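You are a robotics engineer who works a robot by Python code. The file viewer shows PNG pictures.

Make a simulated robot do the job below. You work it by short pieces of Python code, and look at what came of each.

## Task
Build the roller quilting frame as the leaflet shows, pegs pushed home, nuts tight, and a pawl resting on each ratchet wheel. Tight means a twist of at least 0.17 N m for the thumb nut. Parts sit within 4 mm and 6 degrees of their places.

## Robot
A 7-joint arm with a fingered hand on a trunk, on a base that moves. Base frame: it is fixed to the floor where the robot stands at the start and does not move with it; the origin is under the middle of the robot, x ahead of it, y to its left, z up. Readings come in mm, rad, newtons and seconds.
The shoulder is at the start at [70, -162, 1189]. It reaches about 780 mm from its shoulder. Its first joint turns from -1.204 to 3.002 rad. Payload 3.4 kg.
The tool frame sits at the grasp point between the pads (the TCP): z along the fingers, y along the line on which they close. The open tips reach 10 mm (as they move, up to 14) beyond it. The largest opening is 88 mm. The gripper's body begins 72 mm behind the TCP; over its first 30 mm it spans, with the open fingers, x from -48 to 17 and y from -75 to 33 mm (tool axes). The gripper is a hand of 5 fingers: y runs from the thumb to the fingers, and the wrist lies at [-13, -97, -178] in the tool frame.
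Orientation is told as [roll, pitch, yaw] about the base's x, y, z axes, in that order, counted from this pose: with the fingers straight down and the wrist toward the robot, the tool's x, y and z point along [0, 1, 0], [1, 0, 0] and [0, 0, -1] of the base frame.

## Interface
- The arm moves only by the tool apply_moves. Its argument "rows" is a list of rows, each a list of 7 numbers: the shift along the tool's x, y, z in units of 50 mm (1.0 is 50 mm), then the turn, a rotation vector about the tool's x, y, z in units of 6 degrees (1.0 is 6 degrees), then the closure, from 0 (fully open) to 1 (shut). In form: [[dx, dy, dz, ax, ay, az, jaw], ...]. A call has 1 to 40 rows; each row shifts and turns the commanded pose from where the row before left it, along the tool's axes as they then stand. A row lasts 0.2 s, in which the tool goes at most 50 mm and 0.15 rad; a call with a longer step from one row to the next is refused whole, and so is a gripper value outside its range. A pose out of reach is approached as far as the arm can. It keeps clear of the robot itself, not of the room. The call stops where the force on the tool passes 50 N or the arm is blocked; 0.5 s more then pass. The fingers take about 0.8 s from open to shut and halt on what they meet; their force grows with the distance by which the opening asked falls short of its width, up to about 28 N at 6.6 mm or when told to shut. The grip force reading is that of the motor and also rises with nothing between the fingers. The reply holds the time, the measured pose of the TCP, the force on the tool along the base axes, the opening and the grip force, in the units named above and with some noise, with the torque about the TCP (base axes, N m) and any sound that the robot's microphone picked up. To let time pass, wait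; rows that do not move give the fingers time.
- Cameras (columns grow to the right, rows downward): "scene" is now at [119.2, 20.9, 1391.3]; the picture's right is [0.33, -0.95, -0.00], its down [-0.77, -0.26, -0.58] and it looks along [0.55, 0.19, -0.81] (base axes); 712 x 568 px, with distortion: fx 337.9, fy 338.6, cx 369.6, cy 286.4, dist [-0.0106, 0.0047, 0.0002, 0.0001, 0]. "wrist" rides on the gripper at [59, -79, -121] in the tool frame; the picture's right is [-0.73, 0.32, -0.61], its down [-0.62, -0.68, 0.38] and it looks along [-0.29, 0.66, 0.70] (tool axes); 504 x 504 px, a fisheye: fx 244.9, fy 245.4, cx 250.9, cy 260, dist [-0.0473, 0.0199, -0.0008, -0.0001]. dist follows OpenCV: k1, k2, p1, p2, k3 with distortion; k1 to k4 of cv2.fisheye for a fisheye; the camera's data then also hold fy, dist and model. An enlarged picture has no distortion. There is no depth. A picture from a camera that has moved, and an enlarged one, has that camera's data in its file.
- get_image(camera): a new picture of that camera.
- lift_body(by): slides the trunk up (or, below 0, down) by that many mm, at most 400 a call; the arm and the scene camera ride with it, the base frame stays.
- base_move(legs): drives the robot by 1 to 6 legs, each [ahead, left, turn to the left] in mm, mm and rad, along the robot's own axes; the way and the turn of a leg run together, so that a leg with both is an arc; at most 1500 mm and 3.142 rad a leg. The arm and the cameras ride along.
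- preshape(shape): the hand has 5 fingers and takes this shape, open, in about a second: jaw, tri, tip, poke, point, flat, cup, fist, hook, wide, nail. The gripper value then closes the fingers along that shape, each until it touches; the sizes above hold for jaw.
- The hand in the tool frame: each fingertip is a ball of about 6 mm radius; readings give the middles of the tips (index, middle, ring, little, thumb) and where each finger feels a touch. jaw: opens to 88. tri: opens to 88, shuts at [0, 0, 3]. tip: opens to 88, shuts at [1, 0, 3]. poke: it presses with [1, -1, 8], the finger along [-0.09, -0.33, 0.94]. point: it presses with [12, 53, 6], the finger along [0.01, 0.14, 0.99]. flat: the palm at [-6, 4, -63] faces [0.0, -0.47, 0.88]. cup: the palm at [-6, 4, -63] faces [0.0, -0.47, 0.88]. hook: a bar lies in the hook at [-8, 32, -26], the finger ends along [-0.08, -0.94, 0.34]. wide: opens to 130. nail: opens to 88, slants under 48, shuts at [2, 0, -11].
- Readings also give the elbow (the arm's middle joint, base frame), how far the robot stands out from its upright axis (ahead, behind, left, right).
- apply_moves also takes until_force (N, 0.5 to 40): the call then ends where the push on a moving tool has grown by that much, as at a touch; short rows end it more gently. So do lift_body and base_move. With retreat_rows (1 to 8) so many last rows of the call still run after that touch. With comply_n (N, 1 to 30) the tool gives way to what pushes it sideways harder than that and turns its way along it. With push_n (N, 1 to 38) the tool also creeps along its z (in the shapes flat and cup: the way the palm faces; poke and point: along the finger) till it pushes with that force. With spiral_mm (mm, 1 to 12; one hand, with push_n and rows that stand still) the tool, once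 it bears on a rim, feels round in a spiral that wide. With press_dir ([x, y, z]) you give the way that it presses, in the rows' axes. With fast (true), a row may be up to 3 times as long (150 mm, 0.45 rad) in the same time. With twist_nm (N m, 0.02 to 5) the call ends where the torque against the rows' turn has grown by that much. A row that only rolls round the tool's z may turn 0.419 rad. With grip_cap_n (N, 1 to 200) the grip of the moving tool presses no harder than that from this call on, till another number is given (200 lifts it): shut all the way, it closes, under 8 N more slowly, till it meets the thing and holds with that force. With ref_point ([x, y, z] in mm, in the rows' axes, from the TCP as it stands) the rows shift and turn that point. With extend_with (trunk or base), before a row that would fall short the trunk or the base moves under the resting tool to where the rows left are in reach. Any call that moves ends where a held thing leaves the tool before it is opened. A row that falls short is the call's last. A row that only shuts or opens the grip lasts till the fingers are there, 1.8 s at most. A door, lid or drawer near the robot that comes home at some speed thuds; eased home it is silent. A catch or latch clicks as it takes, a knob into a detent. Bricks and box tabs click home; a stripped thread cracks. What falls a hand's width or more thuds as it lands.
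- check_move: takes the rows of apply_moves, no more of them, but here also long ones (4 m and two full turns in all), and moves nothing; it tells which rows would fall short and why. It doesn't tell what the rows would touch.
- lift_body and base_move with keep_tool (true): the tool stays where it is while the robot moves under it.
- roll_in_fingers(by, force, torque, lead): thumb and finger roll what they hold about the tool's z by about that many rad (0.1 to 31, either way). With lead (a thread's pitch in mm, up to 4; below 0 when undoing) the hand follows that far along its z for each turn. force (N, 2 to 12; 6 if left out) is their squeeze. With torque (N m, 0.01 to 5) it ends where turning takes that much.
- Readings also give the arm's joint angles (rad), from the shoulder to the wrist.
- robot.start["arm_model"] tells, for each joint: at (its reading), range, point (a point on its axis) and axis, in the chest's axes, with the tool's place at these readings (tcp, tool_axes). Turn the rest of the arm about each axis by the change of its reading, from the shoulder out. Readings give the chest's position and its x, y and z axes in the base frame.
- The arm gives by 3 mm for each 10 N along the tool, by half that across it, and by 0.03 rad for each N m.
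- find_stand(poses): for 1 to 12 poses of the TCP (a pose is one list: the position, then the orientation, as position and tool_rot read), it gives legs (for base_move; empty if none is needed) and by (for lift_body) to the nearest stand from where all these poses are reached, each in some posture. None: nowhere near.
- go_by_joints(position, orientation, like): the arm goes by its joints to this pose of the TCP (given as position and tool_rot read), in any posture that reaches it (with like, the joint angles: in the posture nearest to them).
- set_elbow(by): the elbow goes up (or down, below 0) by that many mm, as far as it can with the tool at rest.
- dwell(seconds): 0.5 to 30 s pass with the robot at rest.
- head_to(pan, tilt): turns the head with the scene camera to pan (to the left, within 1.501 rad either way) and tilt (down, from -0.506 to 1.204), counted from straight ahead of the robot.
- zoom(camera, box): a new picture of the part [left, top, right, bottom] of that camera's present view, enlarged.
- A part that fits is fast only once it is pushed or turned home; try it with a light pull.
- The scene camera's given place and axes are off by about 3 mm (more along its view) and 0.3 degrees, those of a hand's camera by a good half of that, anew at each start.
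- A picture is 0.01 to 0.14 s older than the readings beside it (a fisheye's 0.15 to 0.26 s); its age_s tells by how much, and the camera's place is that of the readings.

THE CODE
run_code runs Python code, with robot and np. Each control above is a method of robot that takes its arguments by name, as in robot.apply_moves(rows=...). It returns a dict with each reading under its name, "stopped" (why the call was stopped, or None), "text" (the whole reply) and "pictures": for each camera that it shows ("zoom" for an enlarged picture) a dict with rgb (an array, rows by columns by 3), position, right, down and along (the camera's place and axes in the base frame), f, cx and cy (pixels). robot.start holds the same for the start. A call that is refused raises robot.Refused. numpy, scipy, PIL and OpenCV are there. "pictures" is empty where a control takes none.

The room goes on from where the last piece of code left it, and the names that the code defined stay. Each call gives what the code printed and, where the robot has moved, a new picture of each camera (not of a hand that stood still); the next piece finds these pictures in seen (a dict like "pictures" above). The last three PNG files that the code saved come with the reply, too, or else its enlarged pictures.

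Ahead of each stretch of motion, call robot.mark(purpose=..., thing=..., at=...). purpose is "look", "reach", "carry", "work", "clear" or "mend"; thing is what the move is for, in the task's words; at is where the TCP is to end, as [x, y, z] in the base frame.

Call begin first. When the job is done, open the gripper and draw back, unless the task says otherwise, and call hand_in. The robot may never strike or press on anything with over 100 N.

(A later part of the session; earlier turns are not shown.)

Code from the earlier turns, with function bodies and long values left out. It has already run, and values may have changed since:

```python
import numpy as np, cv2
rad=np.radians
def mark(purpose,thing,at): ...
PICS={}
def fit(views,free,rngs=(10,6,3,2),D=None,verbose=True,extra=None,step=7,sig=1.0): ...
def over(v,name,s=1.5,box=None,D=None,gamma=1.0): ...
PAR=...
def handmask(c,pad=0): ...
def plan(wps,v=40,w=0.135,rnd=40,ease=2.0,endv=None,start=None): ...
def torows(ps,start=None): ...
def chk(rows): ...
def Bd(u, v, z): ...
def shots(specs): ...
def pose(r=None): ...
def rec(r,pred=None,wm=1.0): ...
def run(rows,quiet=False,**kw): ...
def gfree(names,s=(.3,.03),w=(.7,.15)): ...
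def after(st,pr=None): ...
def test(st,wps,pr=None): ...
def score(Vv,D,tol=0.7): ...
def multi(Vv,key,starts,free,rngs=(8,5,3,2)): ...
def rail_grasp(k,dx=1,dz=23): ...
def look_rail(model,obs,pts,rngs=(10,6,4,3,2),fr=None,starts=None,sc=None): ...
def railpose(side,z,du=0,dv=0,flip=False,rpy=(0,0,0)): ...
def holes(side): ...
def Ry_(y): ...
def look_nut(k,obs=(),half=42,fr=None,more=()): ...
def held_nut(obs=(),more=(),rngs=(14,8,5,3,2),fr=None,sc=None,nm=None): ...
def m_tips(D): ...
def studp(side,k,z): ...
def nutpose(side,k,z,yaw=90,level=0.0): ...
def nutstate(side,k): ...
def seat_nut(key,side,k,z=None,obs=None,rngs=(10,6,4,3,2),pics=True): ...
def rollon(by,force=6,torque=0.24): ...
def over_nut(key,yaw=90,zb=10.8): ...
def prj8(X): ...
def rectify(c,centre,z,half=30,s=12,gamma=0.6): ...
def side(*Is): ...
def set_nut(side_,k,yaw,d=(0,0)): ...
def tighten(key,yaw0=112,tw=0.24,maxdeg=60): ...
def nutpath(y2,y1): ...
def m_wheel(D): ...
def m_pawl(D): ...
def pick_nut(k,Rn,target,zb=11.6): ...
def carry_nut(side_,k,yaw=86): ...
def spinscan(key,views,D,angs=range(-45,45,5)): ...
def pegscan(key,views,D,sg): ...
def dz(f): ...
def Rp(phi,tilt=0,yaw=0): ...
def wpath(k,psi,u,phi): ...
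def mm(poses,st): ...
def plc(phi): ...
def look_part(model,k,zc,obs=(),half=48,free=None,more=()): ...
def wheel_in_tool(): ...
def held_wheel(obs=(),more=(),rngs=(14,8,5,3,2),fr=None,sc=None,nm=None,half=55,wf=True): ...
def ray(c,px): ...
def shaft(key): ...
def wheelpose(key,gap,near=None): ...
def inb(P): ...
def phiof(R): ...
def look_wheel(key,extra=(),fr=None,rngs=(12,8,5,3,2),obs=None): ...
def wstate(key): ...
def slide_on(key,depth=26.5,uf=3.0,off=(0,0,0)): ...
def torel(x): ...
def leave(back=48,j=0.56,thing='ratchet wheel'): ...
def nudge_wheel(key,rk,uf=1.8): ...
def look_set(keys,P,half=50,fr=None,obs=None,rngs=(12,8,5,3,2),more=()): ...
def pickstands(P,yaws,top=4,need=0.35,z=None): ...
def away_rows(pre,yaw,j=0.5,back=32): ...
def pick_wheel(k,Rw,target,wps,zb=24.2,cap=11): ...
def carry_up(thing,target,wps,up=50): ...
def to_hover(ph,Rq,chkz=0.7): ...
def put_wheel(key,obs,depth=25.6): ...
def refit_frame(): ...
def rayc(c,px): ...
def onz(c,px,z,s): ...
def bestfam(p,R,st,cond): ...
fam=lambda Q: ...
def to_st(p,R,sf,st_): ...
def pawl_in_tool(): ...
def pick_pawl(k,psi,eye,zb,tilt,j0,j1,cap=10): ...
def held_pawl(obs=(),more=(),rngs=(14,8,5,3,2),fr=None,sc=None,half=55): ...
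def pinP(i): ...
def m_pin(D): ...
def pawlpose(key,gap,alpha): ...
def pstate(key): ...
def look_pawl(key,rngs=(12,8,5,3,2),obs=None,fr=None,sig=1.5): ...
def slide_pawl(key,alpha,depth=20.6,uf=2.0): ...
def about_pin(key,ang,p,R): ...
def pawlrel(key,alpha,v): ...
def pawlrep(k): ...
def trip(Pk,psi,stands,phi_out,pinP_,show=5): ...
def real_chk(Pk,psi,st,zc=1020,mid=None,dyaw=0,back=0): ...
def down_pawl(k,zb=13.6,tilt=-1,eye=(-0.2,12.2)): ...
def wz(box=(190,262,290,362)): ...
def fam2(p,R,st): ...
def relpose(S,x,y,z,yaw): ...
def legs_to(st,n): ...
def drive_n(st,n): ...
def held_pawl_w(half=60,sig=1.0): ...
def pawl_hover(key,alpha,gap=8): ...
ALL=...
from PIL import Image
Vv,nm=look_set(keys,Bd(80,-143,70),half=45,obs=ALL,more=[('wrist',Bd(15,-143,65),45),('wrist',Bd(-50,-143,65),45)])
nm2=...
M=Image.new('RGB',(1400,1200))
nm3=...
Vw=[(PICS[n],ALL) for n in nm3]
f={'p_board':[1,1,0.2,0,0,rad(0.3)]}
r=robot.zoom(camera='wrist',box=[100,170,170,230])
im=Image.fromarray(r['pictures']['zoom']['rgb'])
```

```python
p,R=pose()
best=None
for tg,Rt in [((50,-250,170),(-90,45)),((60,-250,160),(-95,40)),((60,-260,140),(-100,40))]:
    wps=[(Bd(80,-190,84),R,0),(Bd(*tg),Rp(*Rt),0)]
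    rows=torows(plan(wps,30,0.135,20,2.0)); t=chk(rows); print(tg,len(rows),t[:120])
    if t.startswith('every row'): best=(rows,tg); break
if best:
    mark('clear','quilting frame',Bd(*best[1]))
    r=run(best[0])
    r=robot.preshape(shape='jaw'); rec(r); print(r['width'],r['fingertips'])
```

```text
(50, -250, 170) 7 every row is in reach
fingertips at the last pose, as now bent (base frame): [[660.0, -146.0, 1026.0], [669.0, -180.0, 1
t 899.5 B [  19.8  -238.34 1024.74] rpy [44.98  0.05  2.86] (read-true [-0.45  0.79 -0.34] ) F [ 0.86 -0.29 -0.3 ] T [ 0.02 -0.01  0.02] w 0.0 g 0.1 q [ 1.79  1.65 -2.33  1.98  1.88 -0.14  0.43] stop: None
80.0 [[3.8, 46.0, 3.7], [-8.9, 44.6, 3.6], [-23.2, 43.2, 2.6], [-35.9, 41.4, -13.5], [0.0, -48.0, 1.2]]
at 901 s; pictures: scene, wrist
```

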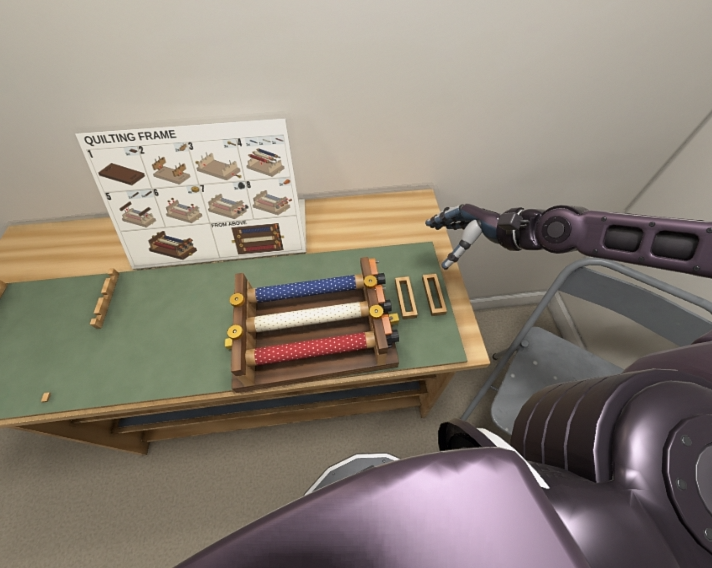

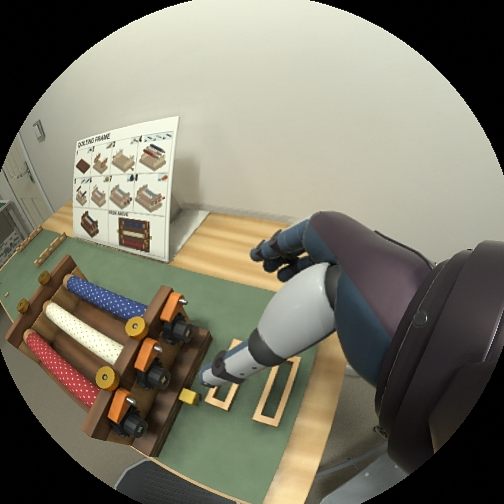

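```python
keys=['r_aF','r_aM','r_aN','r_wF','r_wM','r_wN']
Vv,nm=look_set(keys,Bd(15,-145,50),half=90,obs=ALL,more=[('scene',Bd(80,-143,70),24),('scene',Bd(-45,-150,60),24)])
for k in keys[:3]: pawlrep(k)
im=Image.fromarray(PICS[nm[1]]['rgb']); im.resize((1100,1100),Image.LANCZOS).save('a1.png')
im=Image.fromarray(PICS[nm[3]]['rgb']); im.resize((int(im.width*1.6),int(im.height*1.6)),Image.LANCZOS).save('a2.png')
```

```text
p_board [-42.91   8.57 854.89] rpy [0.   0.   3.07] +- [0.33 0.34 0.18] [0.   0.   0.03]
g_167w [ 2.03 -1.41  0.27] [-0.13  0.02  0.03] +- [0.38 0.39 0.35] [0.05 0.07 0.05]
g_167s [-0.17  0.12 -0.05] [-0.01 -0.02  0.  ] +- [0.28 0.28 0.22] [0.02 0.02 0.03]
r_aF [  92.81 -131.59   74.15    0.01    2.21   -2.19] +- [0.24 0.16 0.33 0.01 0.02 0.02]
r_aM [  26.69 -133.98   74.36    0.02    2.16   -2.27] +- [0.18 0.06 0.29 0.01 0.01 0.01]
r_aN [ -39.42 -133.48   74.68   -0.02    2.25   -2.17] +- [0.12 0.12 0.25 0.01 0.02 0.02]
r_wF [  66.44 -133.93   49.59    1.57   -0.01   -0.  ] +- [0.24 0.1  0.35 0.01 0.01 0.  ]
r_wM [   0.97 -133.52   49.96    1.56    0.25   -0.24] +- [0.18 0.09 0.3  0.01 0.01 0.  ]
r_wN [ -65.08 -134.53   49.88    1.57    0.02    0.01] +- [0.13 0.08 0.24 0.01 0.01 0.  ]
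n,med [(811, 0.38), (1161, 0.32), (915, 0.45), (1167, 0.44), (1137, 0.33), (507, 0.32), (788, 0.51)]
r_aF eye [  92.81 -131.59   74.15] alpha -1.2 hole axis lean [ 0.83 -0.54]
r_aM eye [  26.69 -133.98   74.36] alpha -1.0 hole axis lean [-0.09  2.84]
r_aN eye [ -39.42 -133.48   74.68] alpha -0.2 hole axis lean [ 1.22 -2.21]
at 905 s; pictures: o2.png, a1.png, a2.png
```

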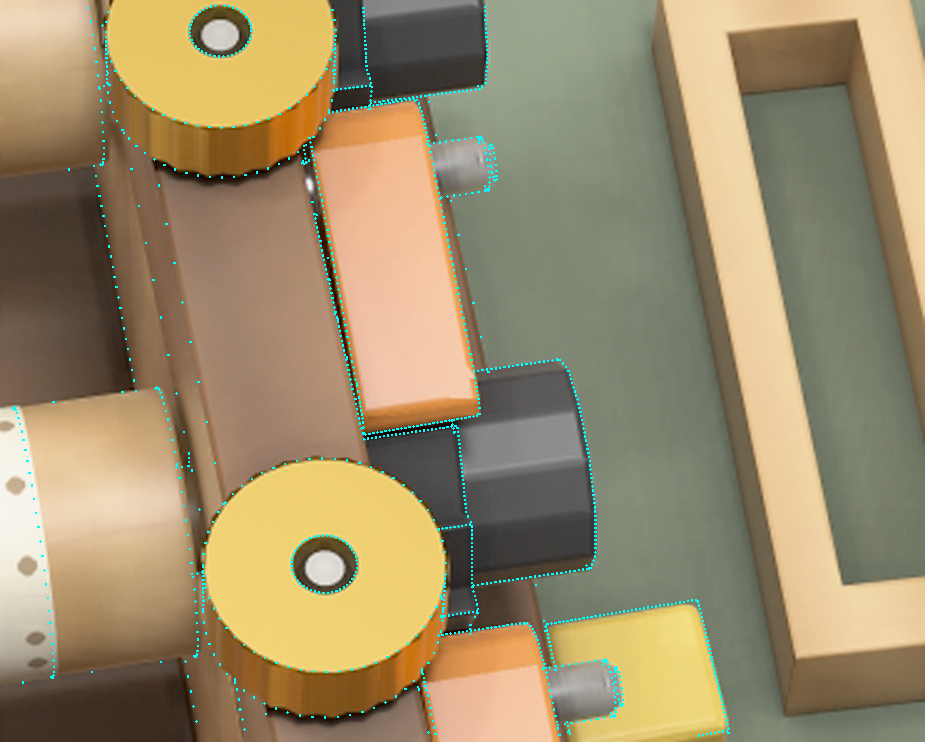

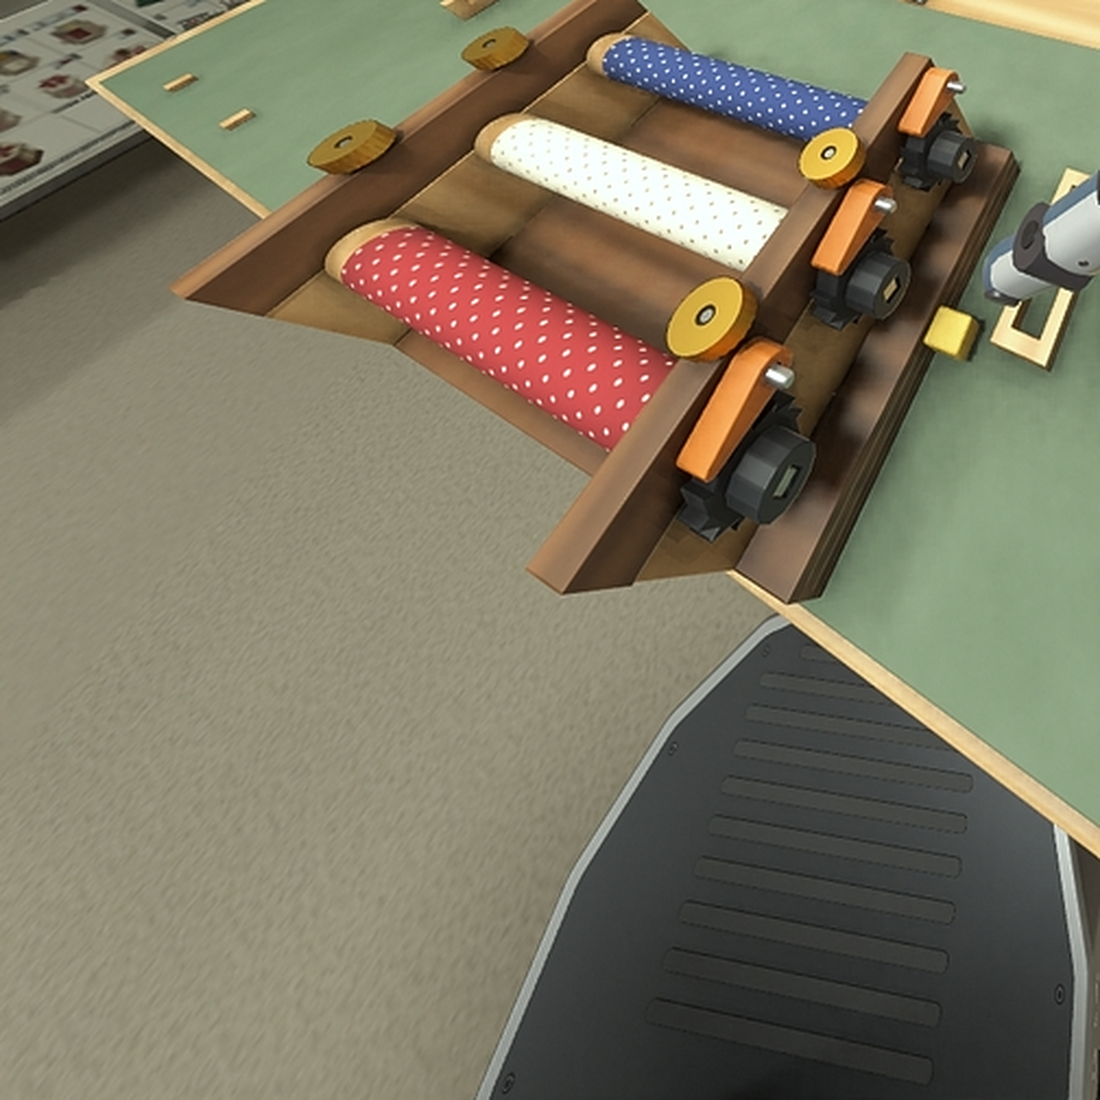

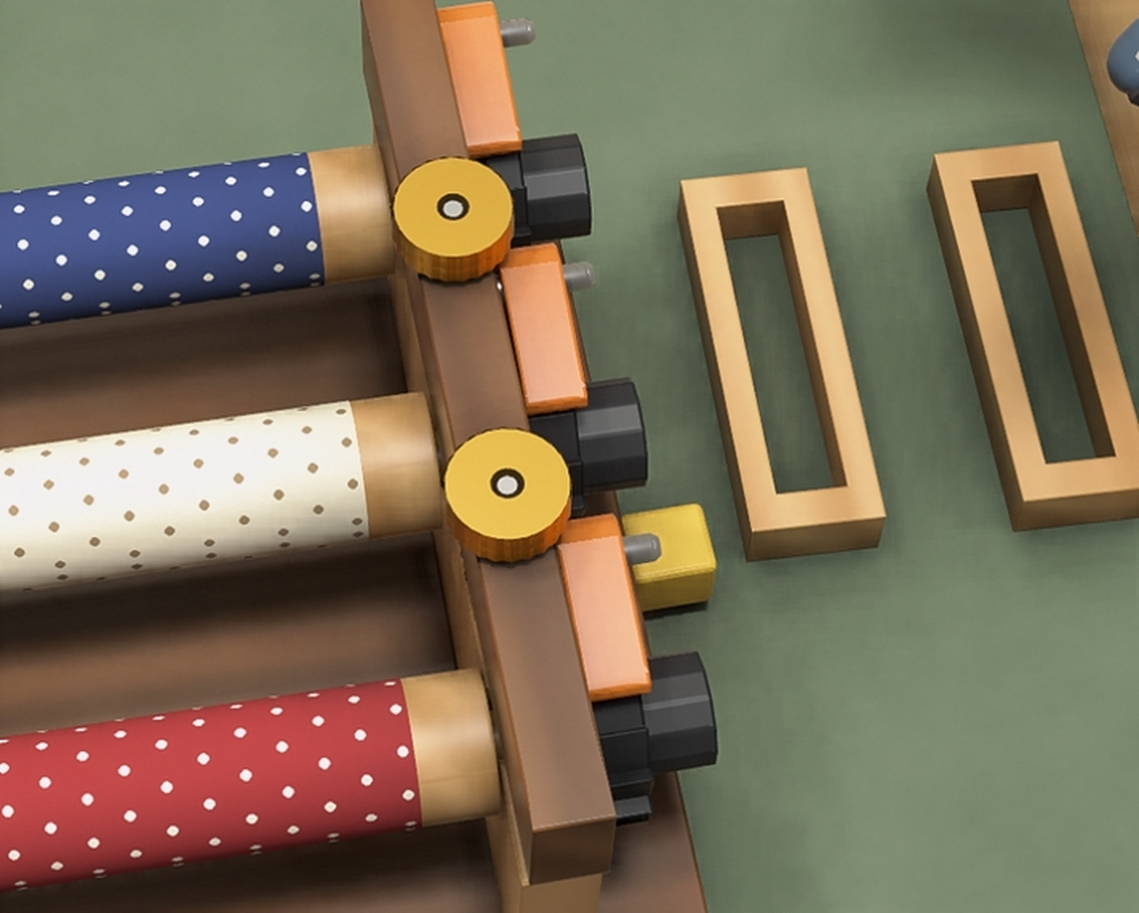

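Request:
hand_in()

```text
Handed in.
```

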